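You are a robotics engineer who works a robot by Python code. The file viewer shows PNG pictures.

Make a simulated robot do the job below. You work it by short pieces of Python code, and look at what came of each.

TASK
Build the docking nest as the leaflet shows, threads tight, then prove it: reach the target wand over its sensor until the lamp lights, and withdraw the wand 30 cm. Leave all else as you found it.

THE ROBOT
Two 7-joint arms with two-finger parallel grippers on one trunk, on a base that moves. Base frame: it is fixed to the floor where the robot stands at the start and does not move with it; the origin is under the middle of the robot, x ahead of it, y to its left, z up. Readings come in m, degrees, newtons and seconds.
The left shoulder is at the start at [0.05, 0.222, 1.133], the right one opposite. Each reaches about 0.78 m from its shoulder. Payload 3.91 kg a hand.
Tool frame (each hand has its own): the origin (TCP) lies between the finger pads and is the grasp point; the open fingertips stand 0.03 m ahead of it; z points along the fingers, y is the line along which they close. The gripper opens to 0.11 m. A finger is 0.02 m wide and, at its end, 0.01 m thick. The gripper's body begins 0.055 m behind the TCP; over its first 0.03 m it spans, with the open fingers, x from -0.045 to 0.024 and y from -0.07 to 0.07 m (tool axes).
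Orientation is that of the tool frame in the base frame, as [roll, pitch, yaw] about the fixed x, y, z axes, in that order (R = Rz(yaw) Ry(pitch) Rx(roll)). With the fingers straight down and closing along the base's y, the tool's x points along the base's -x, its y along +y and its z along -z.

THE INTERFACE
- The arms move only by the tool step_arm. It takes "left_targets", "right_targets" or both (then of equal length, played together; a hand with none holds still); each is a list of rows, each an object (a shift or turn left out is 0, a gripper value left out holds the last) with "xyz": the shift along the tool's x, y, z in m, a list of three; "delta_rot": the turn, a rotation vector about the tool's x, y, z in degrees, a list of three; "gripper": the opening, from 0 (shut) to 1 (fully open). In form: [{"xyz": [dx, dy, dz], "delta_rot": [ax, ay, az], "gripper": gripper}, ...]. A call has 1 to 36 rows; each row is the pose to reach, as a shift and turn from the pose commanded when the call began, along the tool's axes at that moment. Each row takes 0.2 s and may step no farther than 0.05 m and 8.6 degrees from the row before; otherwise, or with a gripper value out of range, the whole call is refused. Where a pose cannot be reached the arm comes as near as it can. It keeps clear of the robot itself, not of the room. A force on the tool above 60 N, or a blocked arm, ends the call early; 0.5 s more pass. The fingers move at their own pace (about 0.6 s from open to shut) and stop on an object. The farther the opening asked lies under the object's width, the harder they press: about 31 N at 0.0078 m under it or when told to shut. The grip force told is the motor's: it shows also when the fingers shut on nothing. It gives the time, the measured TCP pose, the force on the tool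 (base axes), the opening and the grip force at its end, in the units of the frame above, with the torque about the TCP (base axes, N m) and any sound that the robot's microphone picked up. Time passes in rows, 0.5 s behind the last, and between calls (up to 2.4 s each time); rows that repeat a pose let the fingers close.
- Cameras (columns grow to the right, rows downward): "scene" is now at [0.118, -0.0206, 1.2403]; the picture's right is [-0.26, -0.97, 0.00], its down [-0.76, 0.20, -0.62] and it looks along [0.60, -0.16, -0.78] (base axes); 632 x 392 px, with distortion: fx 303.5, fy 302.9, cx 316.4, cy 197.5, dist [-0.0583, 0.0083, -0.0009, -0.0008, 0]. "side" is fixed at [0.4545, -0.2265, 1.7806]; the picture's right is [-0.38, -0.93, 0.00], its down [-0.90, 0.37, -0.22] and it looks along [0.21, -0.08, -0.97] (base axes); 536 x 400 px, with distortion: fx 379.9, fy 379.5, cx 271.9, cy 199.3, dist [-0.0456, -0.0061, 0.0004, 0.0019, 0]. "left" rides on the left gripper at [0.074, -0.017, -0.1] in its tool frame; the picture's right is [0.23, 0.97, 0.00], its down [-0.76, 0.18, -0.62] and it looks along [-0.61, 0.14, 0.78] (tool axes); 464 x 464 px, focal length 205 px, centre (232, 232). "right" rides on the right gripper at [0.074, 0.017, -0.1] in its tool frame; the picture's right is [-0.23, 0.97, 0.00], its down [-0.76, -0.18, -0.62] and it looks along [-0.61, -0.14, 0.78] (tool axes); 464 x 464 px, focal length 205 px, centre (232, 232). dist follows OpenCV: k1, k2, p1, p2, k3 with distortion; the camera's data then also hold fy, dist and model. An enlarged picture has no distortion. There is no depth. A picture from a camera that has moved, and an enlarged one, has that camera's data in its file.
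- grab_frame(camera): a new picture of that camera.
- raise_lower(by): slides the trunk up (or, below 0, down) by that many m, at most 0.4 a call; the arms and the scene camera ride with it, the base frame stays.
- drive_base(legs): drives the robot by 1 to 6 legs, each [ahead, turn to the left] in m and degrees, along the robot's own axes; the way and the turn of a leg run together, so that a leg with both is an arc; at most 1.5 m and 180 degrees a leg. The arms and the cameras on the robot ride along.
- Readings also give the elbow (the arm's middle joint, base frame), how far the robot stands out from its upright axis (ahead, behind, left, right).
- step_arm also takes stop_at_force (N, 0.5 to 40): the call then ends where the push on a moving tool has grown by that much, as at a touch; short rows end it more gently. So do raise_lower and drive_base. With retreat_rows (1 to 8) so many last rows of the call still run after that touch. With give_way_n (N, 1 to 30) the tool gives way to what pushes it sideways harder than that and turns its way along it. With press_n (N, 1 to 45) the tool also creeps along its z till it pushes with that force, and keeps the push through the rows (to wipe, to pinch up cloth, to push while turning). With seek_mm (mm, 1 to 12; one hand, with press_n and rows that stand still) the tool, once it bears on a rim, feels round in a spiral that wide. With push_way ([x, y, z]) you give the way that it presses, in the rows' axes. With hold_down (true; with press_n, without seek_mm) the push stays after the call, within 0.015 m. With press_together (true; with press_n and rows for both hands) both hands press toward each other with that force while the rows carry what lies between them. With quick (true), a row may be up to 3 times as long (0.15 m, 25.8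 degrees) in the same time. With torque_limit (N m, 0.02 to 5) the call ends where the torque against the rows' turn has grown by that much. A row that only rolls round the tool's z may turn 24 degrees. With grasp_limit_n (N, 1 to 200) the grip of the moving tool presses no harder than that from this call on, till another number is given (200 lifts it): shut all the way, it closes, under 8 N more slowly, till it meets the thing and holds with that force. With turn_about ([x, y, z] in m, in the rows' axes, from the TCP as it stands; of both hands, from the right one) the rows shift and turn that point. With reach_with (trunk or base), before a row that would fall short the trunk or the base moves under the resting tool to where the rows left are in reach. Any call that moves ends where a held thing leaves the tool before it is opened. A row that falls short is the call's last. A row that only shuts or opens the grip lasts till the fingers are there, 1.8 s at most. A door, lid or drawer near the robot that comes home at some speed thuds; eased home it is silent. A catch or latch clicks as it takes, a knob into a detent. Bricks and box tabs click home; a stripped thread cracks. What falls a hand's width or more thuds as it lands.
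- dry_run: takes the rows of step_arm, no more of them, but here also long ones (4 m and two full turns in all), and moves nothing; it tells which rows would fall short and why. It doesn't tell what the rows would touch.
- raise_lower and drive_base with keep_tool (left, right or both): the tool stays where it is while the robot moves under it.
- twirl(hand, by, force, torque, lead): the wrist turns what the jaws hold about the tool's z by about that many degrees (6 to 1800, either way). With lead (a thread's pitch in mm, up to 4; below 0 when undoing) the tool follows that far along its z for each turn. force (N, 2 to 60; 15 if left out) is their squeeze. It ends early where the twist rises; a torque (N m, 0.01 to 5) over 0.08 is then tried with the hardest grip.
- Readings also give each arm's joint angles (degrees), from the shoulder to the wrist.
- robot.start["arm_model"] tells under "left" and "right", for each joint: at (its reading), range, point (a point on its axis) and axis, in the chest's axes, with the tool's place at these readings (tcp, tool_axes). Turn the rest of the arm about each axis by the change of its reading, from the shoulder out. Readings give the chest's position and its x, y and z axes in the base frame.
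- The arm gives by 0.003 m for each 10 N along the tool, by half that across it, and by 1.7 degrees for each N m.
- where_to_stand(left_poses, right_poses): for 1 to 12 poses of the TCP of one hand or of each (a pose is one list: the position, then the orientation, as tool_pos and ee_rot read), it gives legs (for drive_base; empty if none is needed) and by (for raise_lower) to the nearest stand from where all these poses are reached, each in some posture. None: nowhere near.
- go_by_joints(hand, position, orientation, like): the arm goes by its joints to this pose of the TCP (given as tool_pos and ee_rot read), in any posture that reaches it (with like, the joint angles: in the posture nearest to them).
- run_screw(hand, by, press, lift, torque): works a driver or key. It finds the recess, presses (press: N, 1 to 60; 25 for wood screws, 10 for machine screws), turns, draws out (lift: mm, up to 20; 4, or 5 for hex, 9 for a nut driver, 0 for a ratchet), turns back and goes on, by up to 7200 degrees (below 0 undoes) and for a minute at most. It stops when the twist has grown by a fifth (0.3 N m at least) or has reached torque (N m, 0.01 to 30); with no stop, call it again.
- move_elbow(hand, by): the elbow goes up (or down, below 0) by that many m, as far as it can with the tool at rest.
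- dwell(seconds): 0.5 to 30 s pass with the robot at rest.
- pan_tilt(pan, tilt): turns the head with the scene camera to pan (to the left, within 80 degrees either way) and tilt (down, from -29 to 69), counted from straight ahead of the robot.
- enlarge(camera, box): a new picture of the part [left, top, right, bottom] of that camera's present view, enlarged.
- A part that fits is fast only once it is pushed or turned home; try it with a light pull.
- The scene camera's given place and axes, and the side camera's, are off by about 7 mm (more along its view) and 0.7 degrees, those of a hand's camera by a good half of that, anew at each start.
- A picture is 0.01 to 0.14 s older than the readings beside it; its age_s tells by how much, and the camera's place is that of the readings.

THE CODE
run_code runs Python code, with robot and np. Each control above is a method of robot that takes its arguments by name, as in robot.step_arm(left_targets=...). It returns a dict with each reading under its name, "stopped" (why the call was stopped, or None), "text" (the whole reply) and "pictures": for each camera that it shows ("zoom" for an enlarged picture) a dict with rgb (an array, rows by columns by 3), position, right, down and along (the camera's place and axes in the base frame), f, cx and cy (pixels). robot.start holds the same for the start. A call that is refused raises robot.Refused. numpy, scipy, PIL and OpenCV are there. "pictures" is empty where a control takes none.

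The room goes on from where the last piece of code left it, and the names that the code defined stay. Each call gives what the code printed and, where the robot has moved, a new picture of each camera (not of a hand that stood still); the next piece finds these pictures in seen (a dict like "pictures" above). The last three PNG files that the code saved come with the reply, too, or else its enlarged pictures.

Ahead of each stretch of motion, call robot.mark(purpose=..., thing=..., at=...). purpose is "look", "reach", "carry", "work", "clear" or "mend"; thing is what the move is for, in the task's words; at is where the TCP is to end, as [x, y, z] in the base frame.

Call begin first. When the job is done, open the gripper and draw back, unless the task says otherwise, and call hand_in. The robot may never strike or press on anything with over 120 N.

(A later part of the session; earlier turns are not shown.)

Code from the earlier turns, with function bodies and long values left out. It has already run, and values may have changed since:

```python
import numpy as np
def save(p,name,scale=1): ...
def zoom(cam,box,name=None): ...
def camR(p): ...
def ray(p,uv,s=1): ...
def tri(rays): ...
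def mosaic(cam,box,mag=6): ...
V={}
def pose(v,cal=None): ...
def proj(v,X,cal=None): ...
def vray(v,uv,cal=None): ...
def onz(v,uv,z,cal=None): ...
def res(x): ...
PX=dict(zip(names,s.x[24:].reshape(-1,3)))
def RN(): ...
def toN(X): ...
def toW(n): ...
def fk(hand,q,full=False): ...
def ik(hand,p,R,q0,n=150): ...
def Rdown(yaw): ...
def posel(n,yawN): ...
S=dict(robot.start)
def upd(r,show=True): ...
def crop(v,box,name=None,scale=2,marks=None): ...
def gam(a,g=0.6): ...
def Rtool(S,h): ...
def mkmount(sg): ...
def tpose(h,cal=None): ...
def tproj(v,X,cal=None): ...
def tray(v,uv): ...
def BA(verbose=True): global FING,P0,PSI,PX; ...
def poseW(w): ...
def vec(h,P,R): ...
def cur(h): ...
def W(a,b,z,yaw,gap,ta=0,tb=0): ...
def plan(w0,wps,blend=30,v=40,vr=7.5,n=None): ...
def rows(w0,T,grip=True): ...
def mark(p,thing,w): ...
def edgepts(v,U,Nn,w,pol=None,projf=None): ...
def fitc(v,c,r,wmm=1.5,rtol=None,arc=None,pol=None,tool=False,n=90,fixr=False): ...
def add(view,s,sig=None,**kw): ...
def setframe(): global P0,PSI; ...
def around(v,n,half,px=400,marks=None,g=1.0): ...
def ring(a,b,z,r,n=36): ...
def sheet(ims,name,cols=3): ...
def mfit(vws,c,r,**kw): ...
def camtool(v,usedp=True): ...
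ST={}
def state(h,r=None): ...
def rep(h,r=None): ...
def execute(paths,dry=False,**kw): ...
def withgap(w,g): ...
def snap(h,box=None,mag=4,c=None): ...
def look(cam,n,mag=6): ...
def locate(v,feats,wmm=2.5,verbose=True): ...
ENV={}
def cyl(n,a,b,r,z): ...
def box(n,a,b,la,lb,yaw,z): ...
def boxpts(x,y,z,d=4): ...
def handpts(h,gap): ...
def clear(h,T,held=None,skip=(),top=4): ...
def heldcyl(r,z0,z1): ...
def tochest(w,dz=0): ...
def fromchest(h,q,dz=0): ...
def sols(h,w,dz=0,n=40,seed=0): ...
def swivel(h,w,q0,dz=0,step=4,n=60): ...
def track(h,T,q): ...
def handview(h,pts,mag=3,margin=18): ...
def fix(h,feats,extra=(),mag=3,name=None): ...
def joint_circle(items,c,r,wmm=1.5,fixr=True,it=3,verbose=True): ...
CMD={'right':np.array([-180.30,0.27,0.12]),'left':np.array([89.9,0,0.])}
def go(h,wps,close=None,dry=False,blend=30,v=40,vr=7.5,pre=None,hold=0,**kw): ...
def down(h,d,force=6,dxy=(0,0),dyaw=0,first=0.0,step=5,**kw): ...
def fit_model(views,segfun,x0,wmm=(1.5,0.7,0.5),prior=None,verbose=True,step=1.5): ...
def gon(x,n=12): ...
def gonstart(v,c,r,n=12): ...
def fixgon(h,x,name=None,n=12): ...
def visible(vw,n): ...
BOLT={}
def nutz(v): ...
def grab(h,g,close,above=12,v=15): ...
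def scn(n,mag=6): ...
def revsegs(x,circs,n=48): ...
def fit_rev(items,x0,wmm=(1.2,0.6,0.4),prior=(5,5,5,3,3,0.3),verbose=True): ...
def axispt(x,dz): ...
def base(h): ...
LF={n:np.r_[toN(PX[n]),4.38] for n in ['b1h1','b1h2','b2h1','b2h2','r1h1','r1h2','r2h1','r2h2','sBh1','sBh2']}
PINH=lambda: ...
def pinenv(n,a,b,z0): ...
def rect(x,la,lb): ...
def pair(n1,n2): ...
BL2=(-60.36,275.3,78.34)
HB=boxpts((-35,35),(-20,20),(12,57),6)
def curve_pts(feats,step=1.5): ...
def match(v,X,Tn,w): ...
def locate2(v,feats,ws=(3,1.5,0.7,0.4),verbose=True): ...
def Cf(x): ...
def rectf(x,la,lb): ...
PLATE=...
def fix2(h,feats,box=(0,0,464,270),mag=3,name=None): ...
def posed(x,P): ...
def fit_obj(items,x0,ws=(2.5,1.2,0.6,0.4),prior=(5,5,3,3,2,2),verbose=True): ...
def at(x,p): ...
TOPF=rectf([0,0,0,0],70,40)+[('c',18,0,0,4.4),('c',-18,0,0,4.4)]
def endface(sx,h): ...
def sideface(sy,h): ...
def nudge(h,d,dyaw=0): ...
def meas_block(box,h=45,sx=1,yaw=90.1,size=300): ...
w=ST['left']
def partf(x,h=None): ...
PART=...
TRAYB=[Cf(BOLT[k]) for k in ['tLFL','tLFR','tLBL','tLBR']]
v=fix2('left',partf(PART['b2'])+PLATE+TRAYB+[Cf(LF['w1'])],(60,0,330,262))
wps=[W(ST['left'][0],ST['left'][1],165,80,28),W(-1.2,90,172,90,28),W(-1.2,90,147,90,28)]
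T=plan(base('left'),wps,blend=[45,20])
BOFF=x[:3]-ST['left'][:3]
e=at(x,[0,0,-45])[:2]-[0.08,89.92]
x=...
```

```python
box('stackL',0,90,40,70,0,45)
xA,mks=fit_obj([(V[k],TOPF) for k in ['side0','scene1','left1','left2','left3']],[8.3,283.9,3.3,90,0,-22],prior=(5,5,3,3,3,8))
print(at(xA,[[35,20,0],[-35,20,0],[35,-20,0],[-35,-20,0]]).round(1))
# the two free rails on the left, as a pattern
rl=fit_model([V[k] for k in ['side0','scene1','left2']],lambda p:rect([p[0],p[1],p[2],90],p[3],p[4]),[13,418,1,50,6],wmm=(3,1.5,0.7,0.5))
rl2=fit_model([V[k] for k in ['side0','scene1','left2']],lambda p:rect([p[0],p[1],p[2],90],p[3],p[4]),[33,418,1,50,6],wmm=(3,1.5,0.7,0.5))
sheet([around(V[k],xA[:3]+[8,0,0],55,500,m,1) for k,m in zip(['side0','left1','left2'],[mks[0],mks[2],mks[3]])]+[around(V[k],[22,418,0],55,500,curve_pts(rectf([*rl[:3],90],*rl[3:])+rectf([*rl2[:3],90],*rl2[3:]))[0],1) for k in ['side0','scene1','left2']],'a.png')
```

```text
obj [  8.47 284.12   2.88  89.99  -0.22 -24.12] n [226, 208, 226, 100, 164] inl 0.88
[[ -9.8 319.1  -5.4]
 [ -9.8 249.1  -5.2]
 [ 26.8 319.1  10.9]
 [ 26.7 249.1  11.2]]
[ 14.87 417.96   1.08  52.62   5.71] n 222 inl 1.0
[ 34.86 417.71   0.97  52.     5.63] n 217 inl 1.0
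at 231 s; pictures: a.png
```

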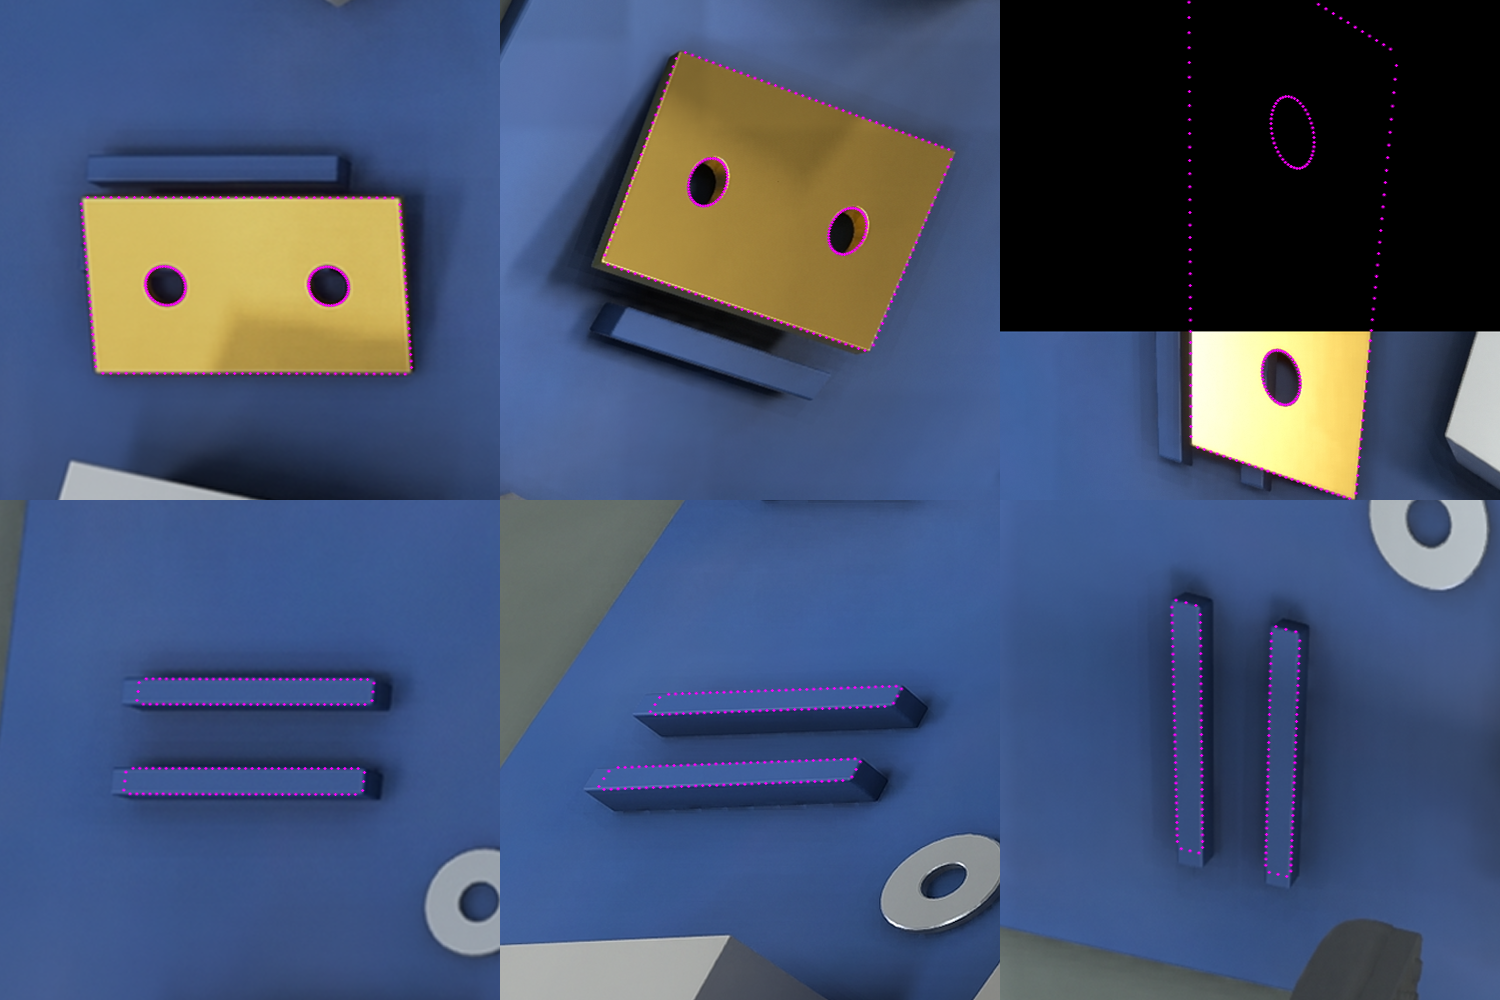

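```python
rb=fit_model([V[k] for k in ['side0','left1','left2']],lambda p:rect([34.9,p[0],1,90],55.8,5.7),[295],wmm=(3,1.5,0.7,0.5))
PLATE+= [('c',-4.97,0,53,14.45)]
box('railA1',15,rb[0],6,56,0,1); box('railA2',35,rb[0],6,56,0,1); box('railB1',15,419.7,6,56,0,1); box('railB2',35,419.7,6,56,0,1)
box('sB',140.7,355.2,70,40,92.95,-5)
w=ST['left']; SB=PART['sB']
wps=[W(w[0]-1,w[1],135,90,54),W(70,230,135,92,52),W(SB[0],SB[1],100,SB[3],52),W(SB[0],SB[1],36,SB[3],52)]
clear('left',plan(withgap(w,54),wps,blend=[25,60,30]),skip=('stackL','sB','trayL'),top=5)
clear('left',W(SB[0],SB[1],22,SB[3],52),skip=('trayL','table'))
mark('reach','brass shim',W(SB[0],SB[1],22,0,0))
r=go('left',wps,pre=54,blend=[25,60,30])
LF['w2']=np.r_[toN(PX['w2']),12.0]
v=fix2('left',partf(SB)+partf(PART['r1'])+partf(PART['r2'])+TRAYB+[Cf(LF['w2']),Cf(LF['w1'])],(60,0,400,262))
sheet([around(v,SB[:3],55,450,curve_pts(partf(SB))[0],0.8)],'a.png',1)
```

```text
[294.72] n 186 inl 0.87
clear: [(('finger', 'ped2'), 11.2), (('finger', 'w2'), 13.3), (('finger', 'k1'), 20.8), (('finger', 'studL'), 20.8), (('finger', 'table'), 22.0)]
clear: [(('finger', 'sB'), 6.0), (('finger', 'ped2'), 10.0), (('finger', 'w2'), 12.0), (('finger', 'k1'), 16.2)]
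left t 234.6 [138.05 356.45  34.56  92.97   0.07  -0.06] read- [ 0.4 -0.3 -0.1] F [-0.8 -0.1 -0.5] M [-0.03  0.01 -0.01] gap 0.0528 0.1 q [98.8, 50.7, -114.2, 80.7, -81.5, 74.0, -59.3]
locate2 n 556 inl 0.98 d [ 0.11 -0.8   0.24] [-0.03  0.02  0.09] sd [0.08 0.09 0.07]
  true [138.04 355.56  34.75  93.06   0.03  -0.05]
at 235 s; pictures: scene, left, side, a.png
```

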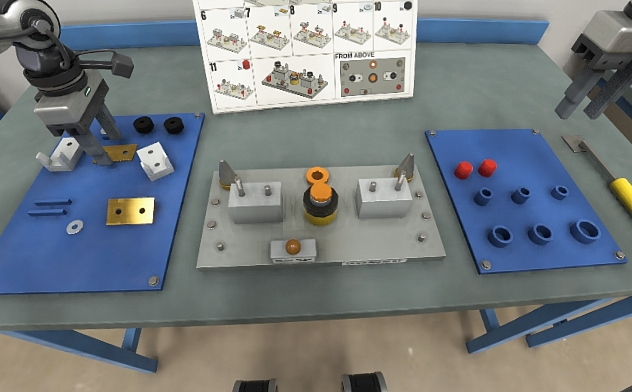

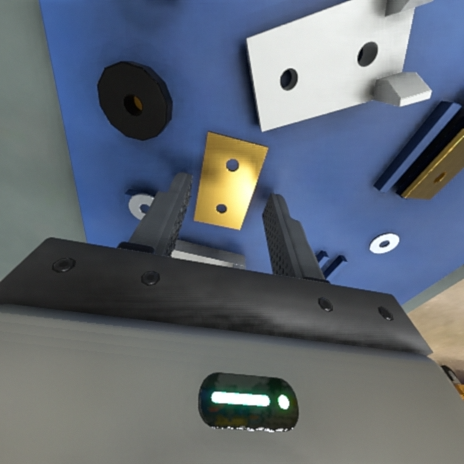

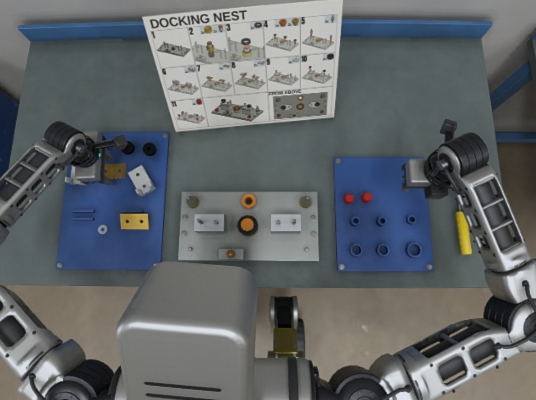

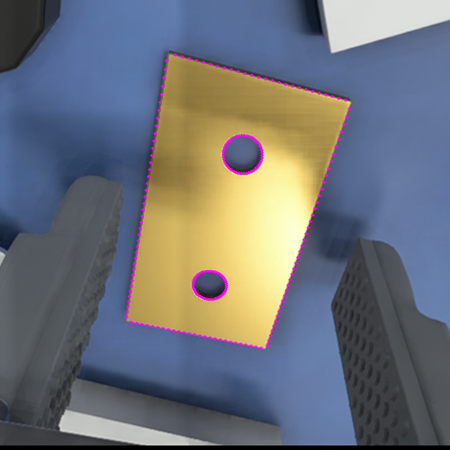

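```python
V['left4']=V['h']
r=down('left',15.5,3,(2.7,-0.35),first=4,step=2)
v=fix2('left',partf(SB)+partf(PART['r2'])+TRAYB+[Cf(LF['w2']),Cf(LF['w1'])],(100,0,420,262))
sheet([around(v,SB[:3],55,450,curve_pts(partf(SB))[0],0.8)],'a.png',1)
```

```text
left t 236.6 [141.15 357.05  22.9   93.01   0.12  -0.12] read- [-0.   0.2 -0.6] F [-0.2 -0.6  0.4] M [-0.01 -0.01 -0.02] gap 0.0529 0.3 q [97.0, 49.7, -114.9, 79.1, -81.7, 71.8, -59.9]
   >> stopped in row 7 (left hand): the force on the tool changed by as much as was asked; the commanded pose now lies on the row's line, as far along as the tool got {'stopped in row 7 (left hand)': "the force on the tool changed by as much as was asked; the commanded pose now lies on the row's line, as far along as the tool got"}
locate2 n 506 inl 0.96 d [-0.39 -1.15  0.29] [-0.06  0.06  0.02] sd [0.08 0.09 0.06]
  true [140.68 355.75  23.1   93.03   0.04  -0.09]
at 237 s; pictures: scene, left, side, a.png
```

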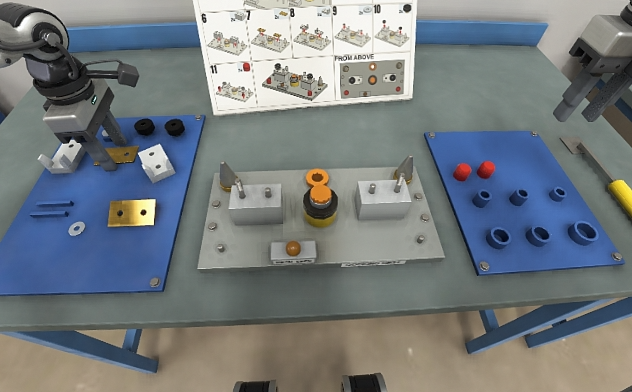

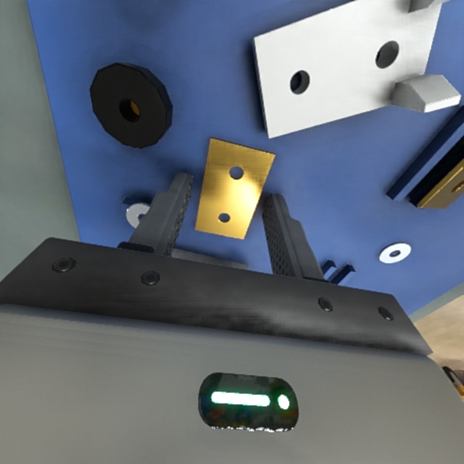

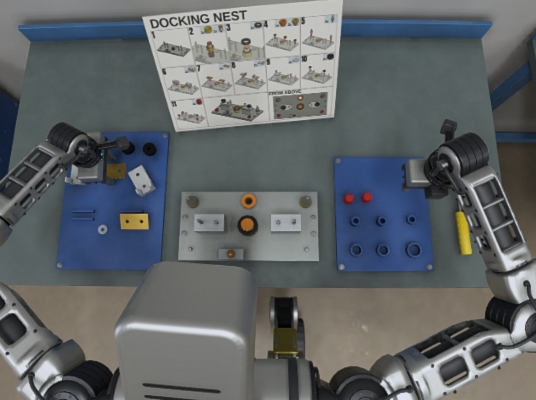

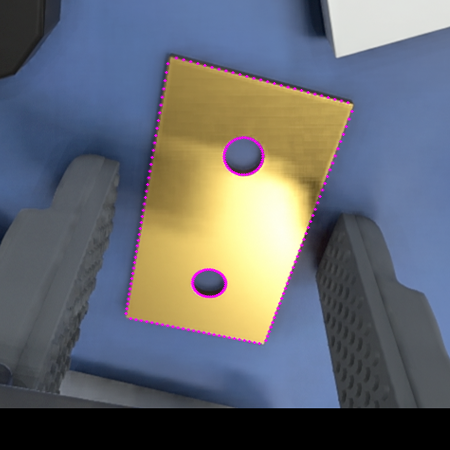

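```python
def shut(h,g,dz=0.0):
    w0=base(h); w=w0+[0,0,dz,0,0,0,0]; T=([w] if dz else [])+[withgap(w,g)]+([withgap(w,g)] if dz else []); return execute({h:(w0,np.array(T))})
r=shut('left',28,-0.6)
assert 0.036<S['left_finger_gap']<0.042
ENV.pop('sB'); HS=boxpts((-35,35),(-20,20),(27.5,30.5),6)
wps=[W(ST['left'][0],ST['left'][1],110,93,28),W(50,140,145,91,28),W(-2,-90,140,90,28),W(-2,-90,121,90,28)]
T=plan(base('left'),wps,blend=[35,60,15]); clear('left',np.array([withgap(x,39) for x in T[1:]]),HS,skip=('trayL','table'),top=6)
mark('carry','brass shim',W(0,-90,76,0,0))
r=go('left',wps,blend=[35,60,15])
def meas_flat(box,h=3,sx=1,yaw=90.1,size=450,extra=[],feats=None):
    v=fix2('left',PLATE if feats is None else feats,box); c0=ST['left'][:3]+BOFF; V['sc']=scn(c0-[0,0,12],mag=5)
    x,mks=fit_obj([(V['h'],TOPF),(V['sc'],TOPF)],[*c0,yaw]); print('lower holes',at(x,[[-18,0,-h],[18,0,-h]]).round(2).tolist())
    sheet([around(V[k],c0-[0,0,10],60,size,m,1) for k,m in zip(['h','sc'],mks)],'a.png',2); return x
BOFF=np.array([0,-0.5,-28.]); x=meas_flat((120,0,420,262)); BOFF=x[:3]-ST['left'][:3]
```

```text
left t 237.5 [140.95 356.99  23.34  93.01   0.06  -0.08] read- [-0.   0.2 -0.6] F [-0.7  0.2  2.8] M [-0.02  0.06 -0.01] gap 0.0389 30.4 q [97.0, 49.7, -114.8, 79.1, -81.6, 71.9, -60.0]
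   >> None {'left_mean force': [-0.9, -0.17, 3.16], 'right_mean force': [-0.54, 0.17, -0.08]}
clear: [(('held', 'studR'), 9.5), (('finger', 'studR'), 18.2), (('held', 'k1'), 27.8), (('held', 'dowR'), 29.5), (('held', 'r2'), 30.8), (('held', 'r1h'), 31.0)]
left t 241.3 [ -0.33 -91.72 118.62  90.48  -0.22  -0.29] read- [ 0.8 -0.4  0.8] F [-0.5 -0.3 -0.8] M [-0.02  0.   -0.01] gap 0.0389 31.1 q [106.8, -7.6, -102.8, 82.9, -71.4, 77.6, -3.0]
locate2 n 444 inl 0.91 d [-0.37 -0.21  1.13] [-0.04 -0.02 -0.02] sd [0.17 0.2  0.1 ]
  true [ -0.62 -91.97 119.7   90.46  -0.25  -0.32]
scene fix 4 [ 0.04 -0.13 -0.14] 0.4
obj [ -0.29 -92.6   91.18  90.29  -0.32  -0.03] n [207, 137] inl 0.87
lower holes [[-0.2, -110.61, 88.28], [-0.38, -74.62, 88.08]]
at 241 s; pictures: scene, left, side, a.png
```

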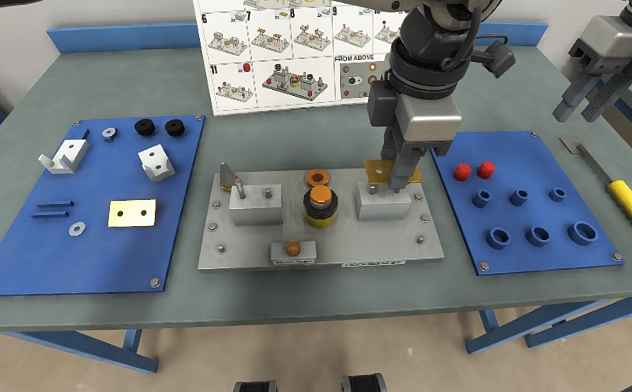

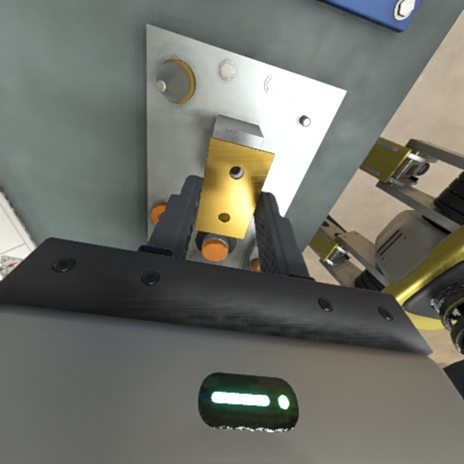

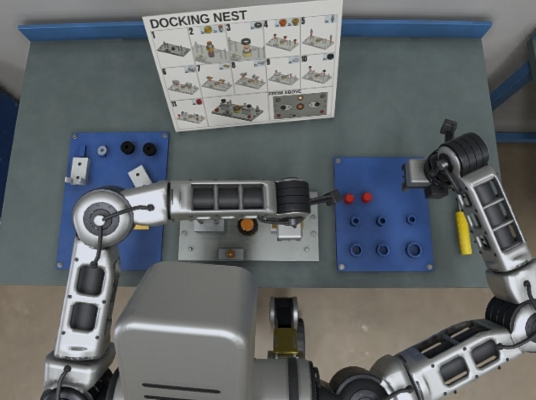

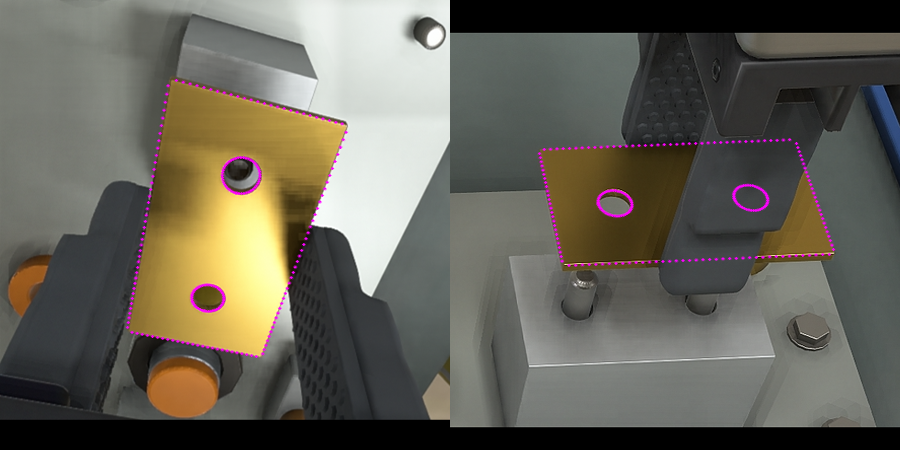

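```python
nudge('left',(0.35,2.7,-4))
x=meas_flat((120,0,420,262),size=300); e=at(x,[0,0,-3])[:2]-[0.08,-89.9]; print(e)
if np.hypot(*e)<0.9:
    r=down('left',x[2]-48+3,4,dxy=(-e*0.6 if np.hypot(*e)>0.5 else (0,0)),step=4); x=meas_flat((100,0,420,262),size=400)
```

```text
left t 241.8 [  1.26 -90.01 115.32  90.56  -0.14  -0.27] read- [1.5 1.3 0.8] F [-0.  -0.4 -1.3] M [ 0.03 -0.02  0.  ] gap 0.0389 31.4 q [106.5, -7.1, -103.2, 83.3, -71.8, 77.3, -3.0]
locate2 n 417 inl 0.91 d [-0.38  1.09  0.92] [-0.04  0.01 -0.1 ] sd [0.17 0.2  0.1 ]
  true [  1.01 -88.96 116.2   90.46  -0.18  -0.28]
scene fix 4 [-0.02 -0.09 -0.07] 0.4
obj [  1.33 -89.52  87.64  90.3   -0.25  -0.1 ] n [209, 132] inl 0.89
lower holes [[1.43, -107.53, 84.72], [1.24, -71.53, 84.56]]
[1.259  0.3671]
at 242 s; pictures: scene, left, side, a.png
```

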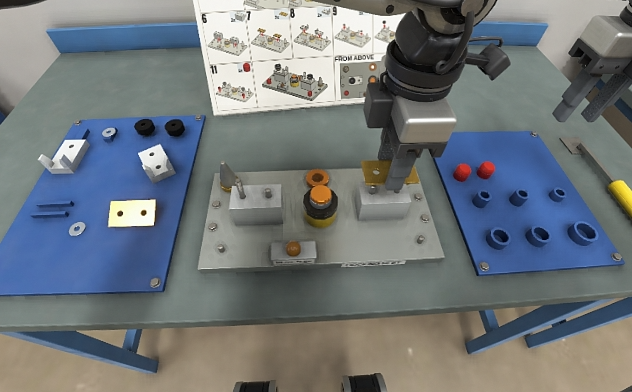

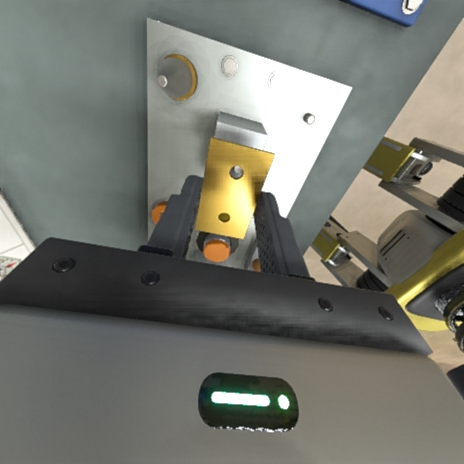

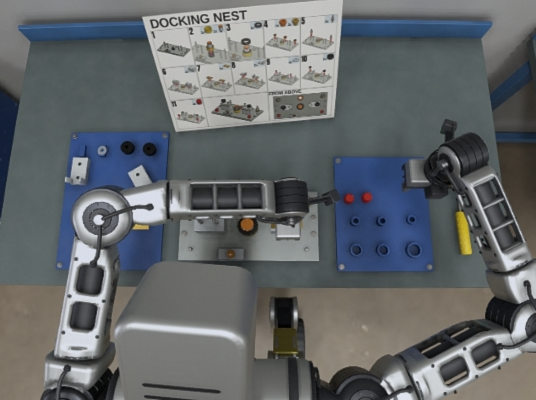

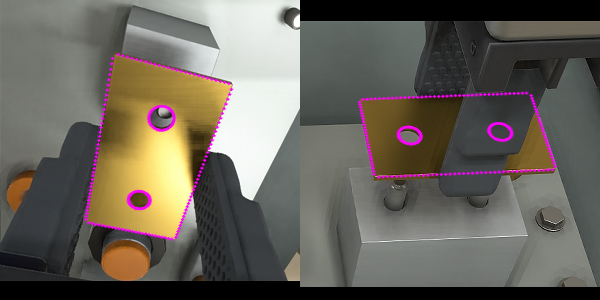

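```python
nudge('left',(-1.15,-0.3,-1.2))
x=meas_flat((120,0,420,262),size=300); e=at(x,[0,0,-3])[:2]-[0.08,-89.9]; print(e)
if np.hypot(*e)<1.0:
    r=down('left',x[2]-48+3,4,step=4); x=meas_flat((100,0,420,262),size=400)
```

```text
left t 242.4 [ -0.61 -89.64 114.5   90.46  -0.08  -0.3 ] read- [ 1.   2.8 -0.6] F [ 1.2  0.8 -0.9] M [-0.01  0.02 -0.04] gap 0.0389 31.1 q [106.4, -7.1, -103.3, 83.7, -71.9, 77.1, -2.7]
locate2 n 408 inl 0.93 d [-0.11  0.84  0.15] [-0.06  0.01 -0.02] sd [0.17 0.2  0.1 ]
  true [ -0.66 -88.9  114.58  90.44  -0.14  -0.32]
scene fix 4 [ 0.06 -0.06 -0.21] 0.4
obj [ -0.35 -89.4   85.95  90.25  -0.11   0.01] n [206, 137] inl 0.89
lower holes [[-0.27, -107.41, 82.98], [-0.43, -71.41, 82.91]]
[-0.4288  0.4896]
left t 245.4 [ -0.32 -89.25  75.94  90.48  -0.14  -0.23] read- [ 0.6 -0.2  0.2] F [-0.4 -0.2  0.1] M [0.06 0.01 0.02] gap 0.0389 30.6 q [102.7, -8.0, -106.6, 83.6, -75.1, 73.6, -1.9]
   >> stopped in row 11 (left hand): the force on the tool changed by as much as was asked; the commanded pose now lies on the row's line, as far along as the tool got {'stopped in row 11 (left hand)': "the force on the tool changed by as much as was asked; the commanded pose now lies on the row's line, as far along as the tool got"}
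locate2 n 319 inl 0.88 d [-0.42  0.05  1.12] [-0.03 -0.02 -0.03] sd [0.18 0.17 0.12]
  true [ -0.65 -89.23  77.03  90.45  -0.16  -0.27]
scene fix 4 [-0.11 -0.01 -0.05] 1.2
obj [ -0.43 -89.65  48.19  90.48  -0.08   0.05] n [203, 133] inl 0.87
lower holes [[-0.29, -107.66, 45.22], [-0.59, -71.66, 45.17]]
at 245 s; pictures: scene, left, side, a.png
```

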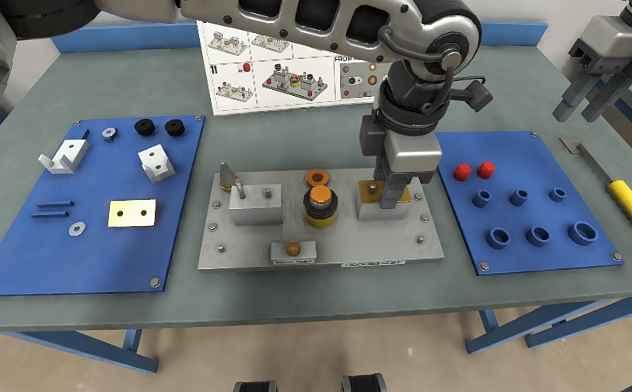

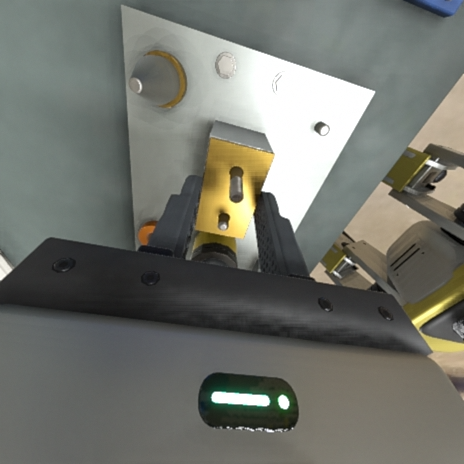

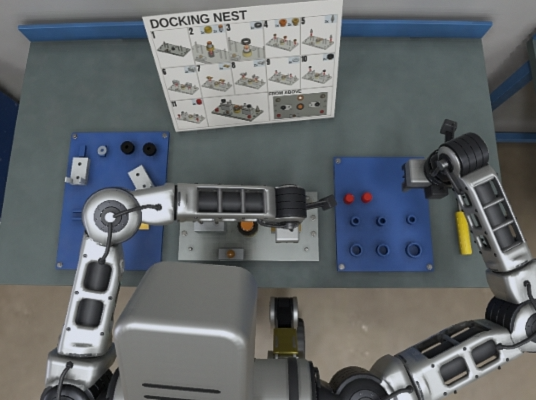

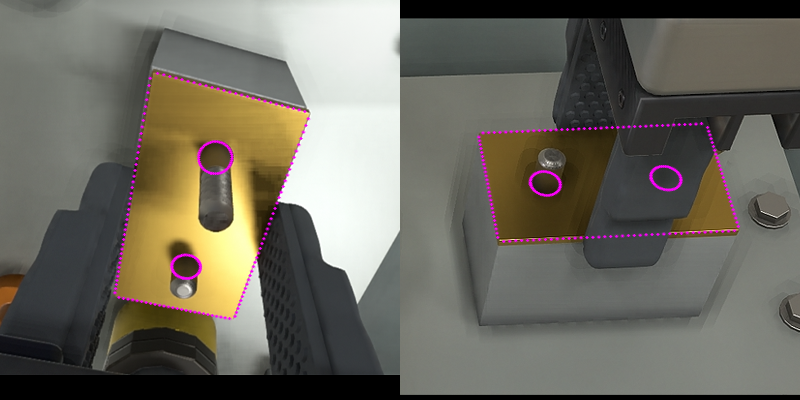

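```python
box('stackR',0,-90,40,70,0,48); ENV.pop('sA')
nA=np.array([np.sin(np.radians(-24.1)),0,np.cos(np.radians(24.1))]); cA=np.array([8.47,290.3,2.88])
def poseA(d,gap): return W(*(cA+nA*(26.3+d)),180,gap,0,-24.1)
w=ST['left']
wps=[W(w[0],w[1],145,90,52),W(-15,120,150,135,80,0,-10),poseA(75,90),poseA(20,90)]
T=plan(withgap(w,52),wps,blend=[25,60,30]); clear('left',T,skip=('stackR',),top=6); clear('left',poseA(0,90),top=6)
mark('reach','brass shim',poseA(0,90))
r=go('left',wps,pre=52,blend=[25,60,30])
def objf(x,feats):
    out=[]
    for f in feats:
        if f[0]=='s': out.append(('s',at(x,f[1]),at(x,f[2])))
    return out
FA=objf(xA,TOPF)
v=fix2('left',FA+partf(PART['r2'])+TRAYB+[Cf(LF['w1'])]+PLATE,(20,0,440,262))
x,mks=fit_obj([(v,TOPF)],xA,prior=(1,1,1,1,1,1))
sheet([around(v,xA[:3],65,500,mks[0],0.8)],'a.png',1)
```

```text
clear: [(('finger', 'w1'), 21.2), (('finger', 'trayL'), 21.7), (('finger', 'dowR'), 22.4), (('finger', 'studR'), 22.4), (('finger', 'railA1'), 23.2), (('finger', 'table'), 29.7)]
clear: [(('finger', 'trayL'), 3.4), (('finger', 'table'), 11.4), (('finger', 'w1'), 11.8), (('finger', 'railA1'), 12.6), (('finger', 'railA2'), 18.2), (('finger', 'railB1'), 43.1)]
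19 rows left hand would fall short: row 16 (row 16: joint 4 at its end (1 is at the shoulder); short by 0.018 m and 5.0 degrees; another posture of the arm reaches the last pose; with reach_with the robot looks for a place from which the rows are in reach)
Traceback (most recent call last):
  File "code85", line 9, in <module>
    r=go('left',wps,pre=52,blend=[25,60,30])
  File "code41", line 14, in go
    if not dry: raise RuntimeError('not in reach')
                ^^^^^^^^^^^^^^^^^^^^^^^^^^^^^^^^^^
RuntimeError: not in reach
at 245 s; pictures: scene, side
```

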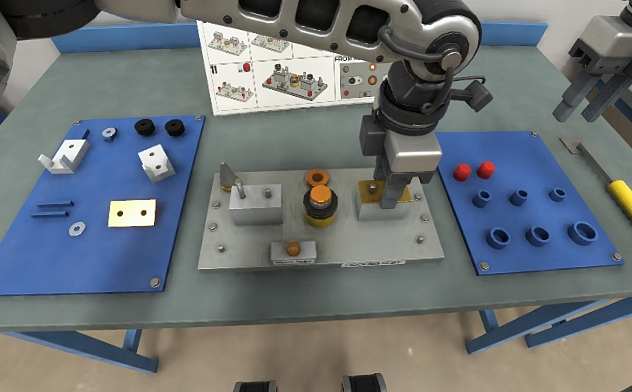

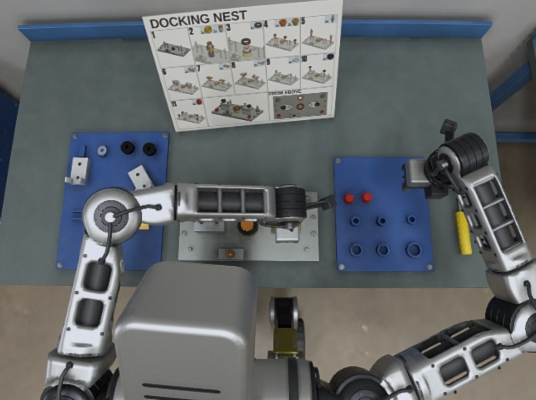

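```python
wps=[W(w[0],w[1],145,90,52),W(10,120,150,135,80,0,-6),W(15,290,100,176,90,0,-18),poseA(18,90)]
T=plan(withgap(w,52),wps,blend=[25,60,30]); clear('left',T,skip=('stackR',),top=6)
go('left',wps+[poseA(0,90)],pre=52,blend=[25,60,30,5],dry=True)
r=go('left',wps,pre=52,blend=[25,60,30])
def objf(x,feats): return [('s',at(x,f[1]),at(x,f[2])) for f in feats if f[0]=='s']
FA=objf(xA,TOPF)
v=fix2('left',FA+partf(PART['r2'])+TRAYB+[Cf(LF['w1'])]+PLATE,(20,0,440,262))
x,mks=fit_obj([(v,TOPF)],xA,prior=(1,1,1,1,1,1))
sheet([around(v,xA[:3],65,500,mks[0],0.8)],'a.png',1); print(poseA(18,90))
```

```text
clear: [(('finger', 'w1'), 19.6), (('finger', 'trayL'), 19.9), (('finger', 'railA1'), 21.5), (('finger', 'dowR'), 22.4), (('finger', 'studR'), 22.4), (('finger', 'studL'), 23.5)]
19 rows every row is in reach
left t 249.8 [-11.53 289.62  41.94 180.03   0.05 -24.17] read- [0.7 0.7 0.3] F [0.3 0.4 1. ] M [ 0.02  0.01 -0.01] gap 0.0893 0.0 q [104.0, 74.9, -122.8, 138.8, -126.2, 65.8, 72.7]
locate2 n 498 inl 0.94 d [ 0.63 -0.08  0.27] [ 0.06  0.08 -0.  ] sd [0.12 0.12 0.07]
  true [-11.1  289.61  42.25 180.02   0.08 -24.07]
obj [  8.46 284.11   2.3   89.95   0.03 -23.88] n [220] inl 0.97
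[ -9.619  290.3     43.3186 180.       0.     -24.1     90.    ]
at 250 s; pictures: scene, left, side, a.png
```

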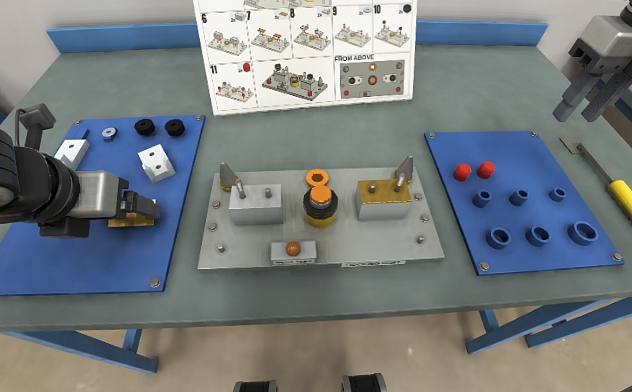

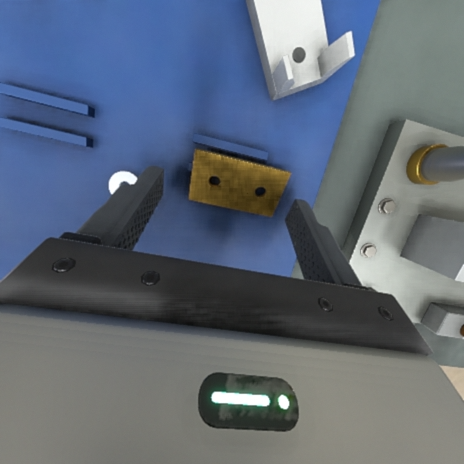

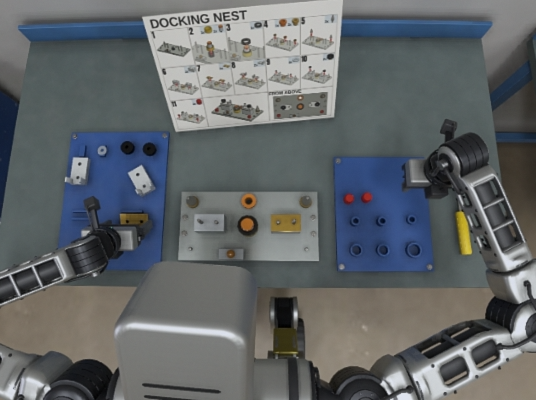

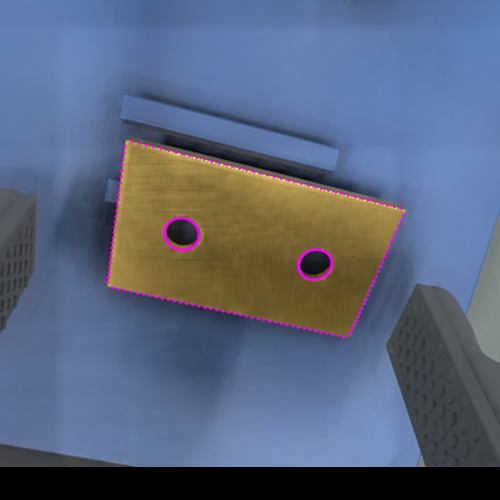

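```python
V['left5']=v
w0=base('left'); g=poseA(0.3,90); T=plan(w0,[g],v=5)
r=robot.step_arm(left_targets=rows(w0,T,grip=False),stop_at_force=3); upd(r,False); state('left',r); rep('left',r); CMD['left']=g[3:6].copy()
v=fix2('left',FA+partf(PART['r2'])+TRAYB+[Cf(LF['w1'])]+PLATE,(20,0,440,262)); print(g)
sheet([around(v,xA[:3],65,500,None,0.8)],'a.png',1)
```

```text
left t 251.4 [ -1.79 290.91  26.15 180.11   0.1  -24.15] read- [0.4 1.1 1. ] F [-0.3  0.1  0. ] M [-0.01 -0.02 -0.04] gap 0.0893 0.1 q [101.4, 73.1, -123.4, 135.8, -128.4, 63.3, 73.3]
locate2 n 381 inl 0.96 d [0.2  0.35 0.71] [ 0.03  0.07 -0.12] sd [0.11 0.11 0.06]
  true [ -1.78 291.31  26.89 180.     0.05 -24.07]
[ -2.3916 290.3     27.1614 180.       0.     -24.1     90.    ]
at 251 s; pictures: scene, left, side, a.png
```

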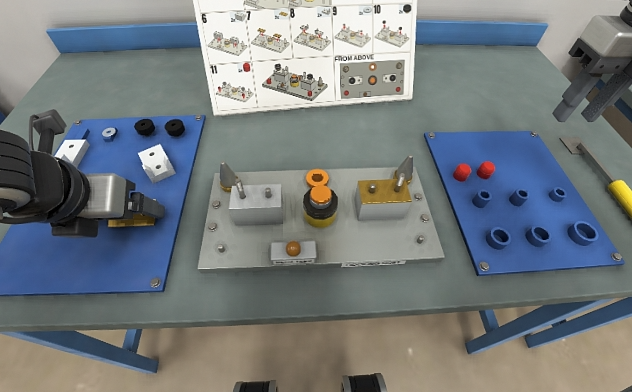

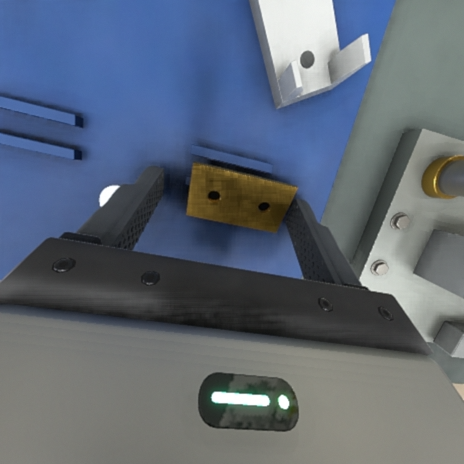

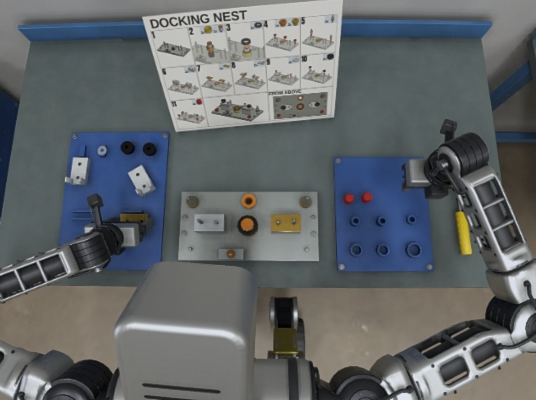

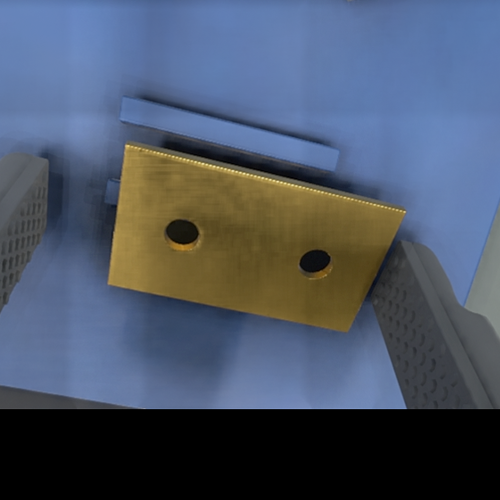

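```python
w0=base('left'); r=execute({'left':(w0,np.array([withgap(w0,g_) for g_ in (85,81,77,73,69,58)]))})
v=fix2('left',partf(PART['r2'])+TRAYB+[Cf(LF['w1'])]+PLATE,(20,0,440,262))
x,mks=fit_obj([(v,TOPF)],xA+[0,7,0,0,0,0],prior=(3,3,2,3,3,5))
sheet([around(v,xA[:3],65,500,mks[0],0.8)],'a.png',1)
```

```text
left t 253.2 [ -3.1  290.63  26.18 180.29   0.12 -24.57] read- [1.1 0.1 1.1] F [-0.8  0.3 -0.3] M [-0.02  0.01 -0.01] gap 0.069 30.3 q [101.1, 73.3, -123.3, 136.2, -129.2, 63.4, 74.1]
   >> None {'left_mean force': [0.23, -0.12, -0.04], 'right_mean force': [-0.14, 0.05, -0.02]}
locate2 n 286 inl 0.95 d [0.66 0.53 0.63] [0.03 0.07 0.06] sd [0.13 0.13 0.05]
  true [ -2.58 291.14  26.84 180.35   0.14 -24.49]
obj [  7.95 291.94   0.07  92.12  -6.6  -29.87] n [121] inl 0.75
at 253 s; pictures: scene, left, side, a.png
```

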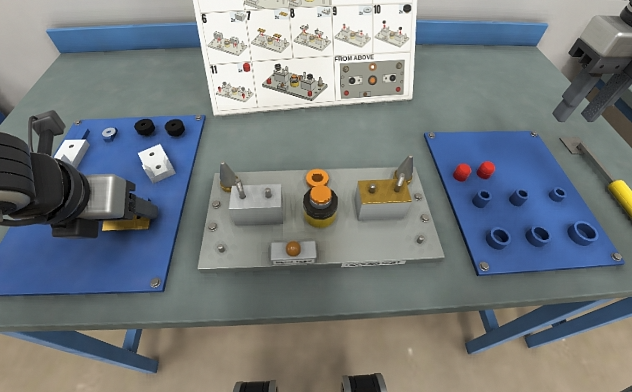

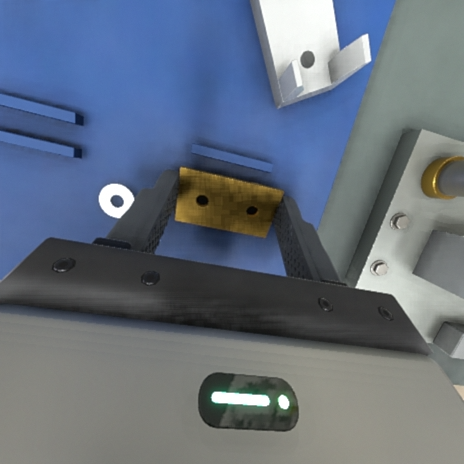

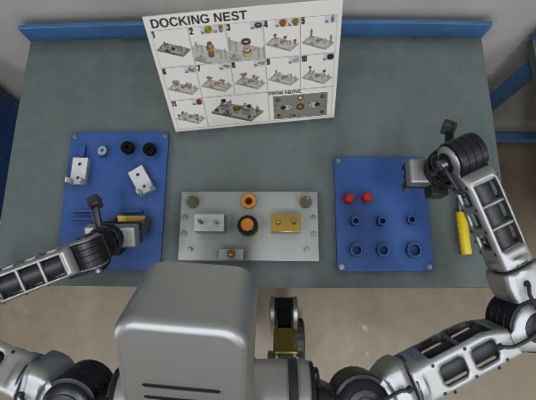

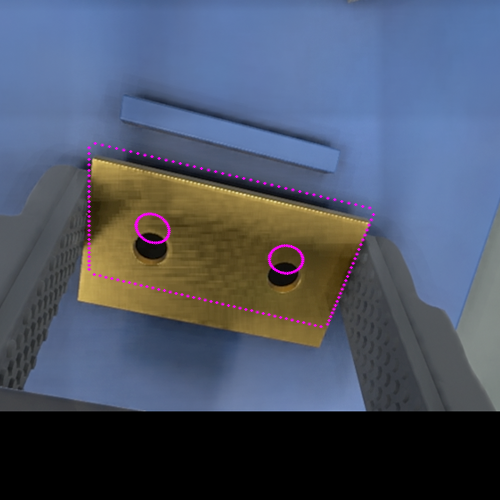

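```python
x,mks=fit_obj([(v,TOPF)],[3.5,291.2,1.5,90,0,-20],prior=(3,3,2,3,3,5),ws=(3,2,1.2,0.6,0.4))
def inhand(h,x):
    Rh=RN().T@poseW(ST[h])[1]; Ro=posed(x,np.eye(3)).T
    return Rh.T@(x[:3]-ST[h][:3]),Rh.T@Ro
pA,RA=inhand('left',x); print(pA,RA)
sheet([around(v,xA[:3],65,500,mks[0],0.8)],'a.png',1)
```

```text
obj [  3.01 291.24   0.62  90.31   0.08 -19.13] n [221] inl 0.94
[-5.792  -0.0707 26.1817] [[ 0.0006 -0.9956  0.0934]
 [-1.     -0.0007 -0.0006]
 [ 0.0006 -0.0934 -0.9956]]
at 253 s; pictures: a.png
```

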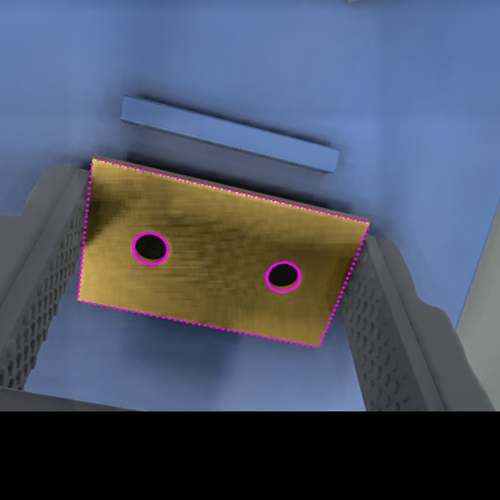

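```python
def handfor(h,xt,pR,gap):
    Ro=posed(np.r_[xt,np.zeros(6-len(xt))],np.eye(3)).T; Rh=Ro@pR[1].T; w=vec(h,toW(np.array(xt[:3])-Rh@pR[0]),RN()@Rh); w[6]=gap; return w
hv=handfor('left',[-0.8,90,94,90],(pA,RA),58); print(hv)
HS2=boxpts((-26,14),(-35,35),(25,31),6)
wps=[W(5,291,70,180,58,0,-20),W(12,270,140,180,58,0,-10),hv+[0,0,22,0,0,0,0],hv]
T=plan(base('left'),wps,blend=[20,35,15]); clear('left',np.array([withgap(x_,69) for x_ in T[1:]]),HS2,skip=('trayL','table'),top=6)
mark('carry','brass shim',hv-[0,0,45,0,0,0,0])
r=go('left',wps,blend=[20,35,15])
STK=rectf([0,-89.9,48,90],69.9,39.95)
BOFF=RN().T@poseW(ST['left'])[1]@pA
x=meas_flat((20,0,464,262),feats=PLATE+partf(PART['r2'])); BOFF=x[:3]-ST['left'][:3]
```

```text
[  2.5216  89.9167 120.6082 180.0371   0.0355  -5.3587  58.    ]
clear: [(('held', 'studL'), 8.2), (('finger', 'studL'), 15.5), (('held', 'dowL'), 27.8), (('finger', 'dowL'), 31.7), (('held', 'railA1'), 35.9), (('finger', 'railA1'), 37.4)]
left t 255.6 [  0.66  89.57 120.6  180.53  -0.03  -5.65] read- [ 2.   0.  -0.3] F [ 0.3 -0.5 -0.9] M [ 0.    0.   -0.01] gap 0.069 30.3 q [111.2, 27.1, -107.4, 116.5, -81.7, 74.9, 86.7]
locate2 n 623 inl 0.93 d [ 1.64 -0.49  0.34] [ 0.01 -0.02  0.07] sd [0.17 0.11 0.09]
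  true [  2.36  89.03 120.92 180.59  -0.01  -5.67]
scene fix 4 [-0.03 -0.04 -0.12] 0.4
obj [-0.61 89.16 94.61 90.46 -0.28  0.75] n [213, 212] inl 0.84
lower holes [[-0.51, 71.15, 91.7], [-0.8, 107.15, 91.52]]
at 256 s; pictures: scene, left, side, a.png
```

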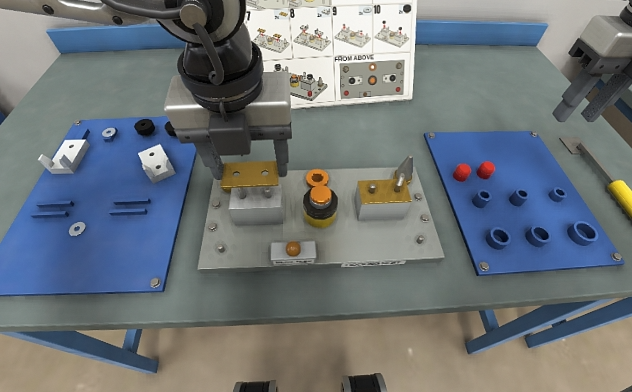

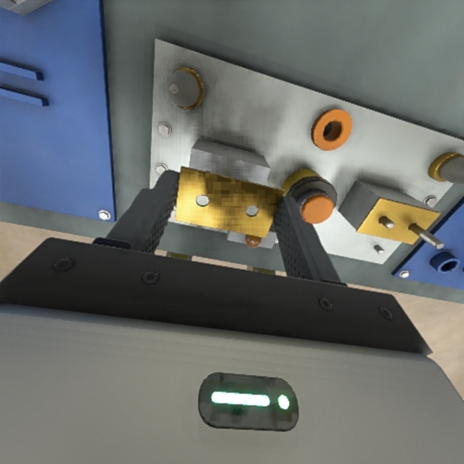

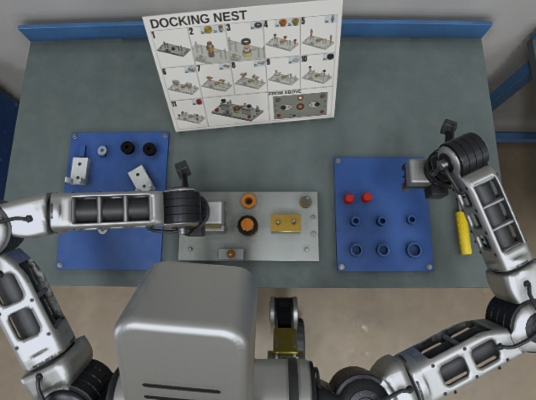

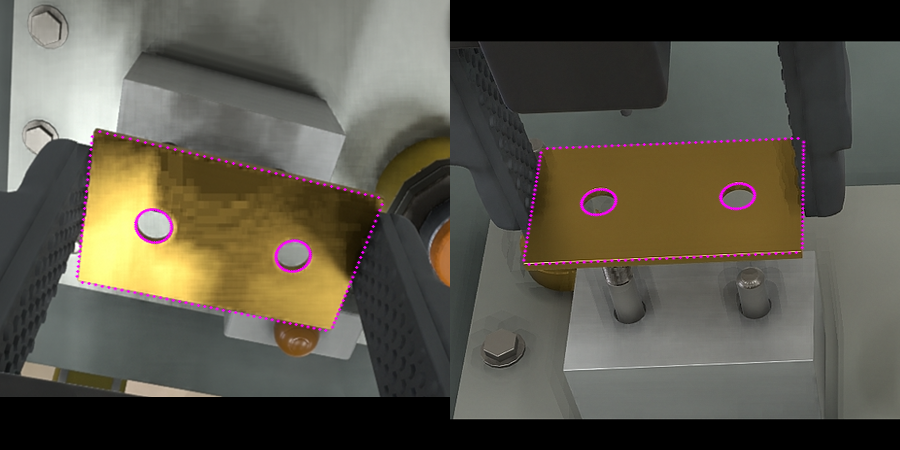

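```python
nudge('left',(0.75,0.75,-7.5),dyaw=-0.3)
x=meas_flat((20,0,464,262),size=300); e=at(x,[0,0,-3])[:2]-[0.08,89.92]; print(e)
if np.hypot(*e)<1.0:
    r=down('left',x[2]-48+2,4,step=4); x=meas_flat((20,0,464,262),size=500)
```

```text
left t 256.3 [  3.44  90.75 112.47 180.13  -0.04  -5.67] read- [1.1 0.2 1. ] F [ 0.7 -0.4 -1.5] M [ 0.05 -0.01  0.02] gap 0.069 30.9 q [110.3, 27.2, -108.0, 116.5, -82.9, 74.2, 86.3]
locate2 n 596 inl 0.92 d [ 0.43 -0.56  0.83] [-0.05 -0.02 -0.06] sd [0.16 0.11 0.09]
  true [  3.93  90.18 113.27 180.06  -0.08  -5.71]
scene fix 4 [-0.03 -0.01 -0.02] 0.3
obj [ 0.87 90.32 86.94 90.03 -0.17  0.63] n [206, 210] inl 0.85
lower holes [[0.85, 72.31, 83.99], [0.83, 108.31, 83.88]]
[0.7611 0.3947]
left t 257.3 [  2.87  89.89 108.2  180.09  -0.11  -5.66] read- [2.3 1.1 1.4] F [ 1.1  0.3 -0.8] M [ 0.01  0.   -0.02] gap 0.069 30.5 q [109.9, 27.1, -108.2, 116.6, -83.4, 74.0, 86.6]
   >> stopped in row 3 (left hand): the force on the tool changed by as much as was asked; the commanded pose now lies on the row's line, as far along as the tool got {'stopped in row 3 (left hand)': "the force on the tool changed by as much as was asked; the commanded pose now lies on the row's line, as far along as the tool got"}
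locate2 n 582 inl 0.94 d [0.69 0.28 1.46] [ 0.   -0.01  0.01] sd [0.16 0.11 0.09]
  true [  3.58  90.18 109.65 180.1   -0.1   -5.67]
scene fix 4 [ 0.04 -0.09 -0.22] 0.5
obj [ 0.66 90.24 83.31 89.97 -0.2   0.54] n [223, 211] inl 0.87
lower holes [[0.62, 72.23, 80.37], [0.64, 108.23, 80.25]]
at 257 s; pictures: scene, left, side, a.png
```

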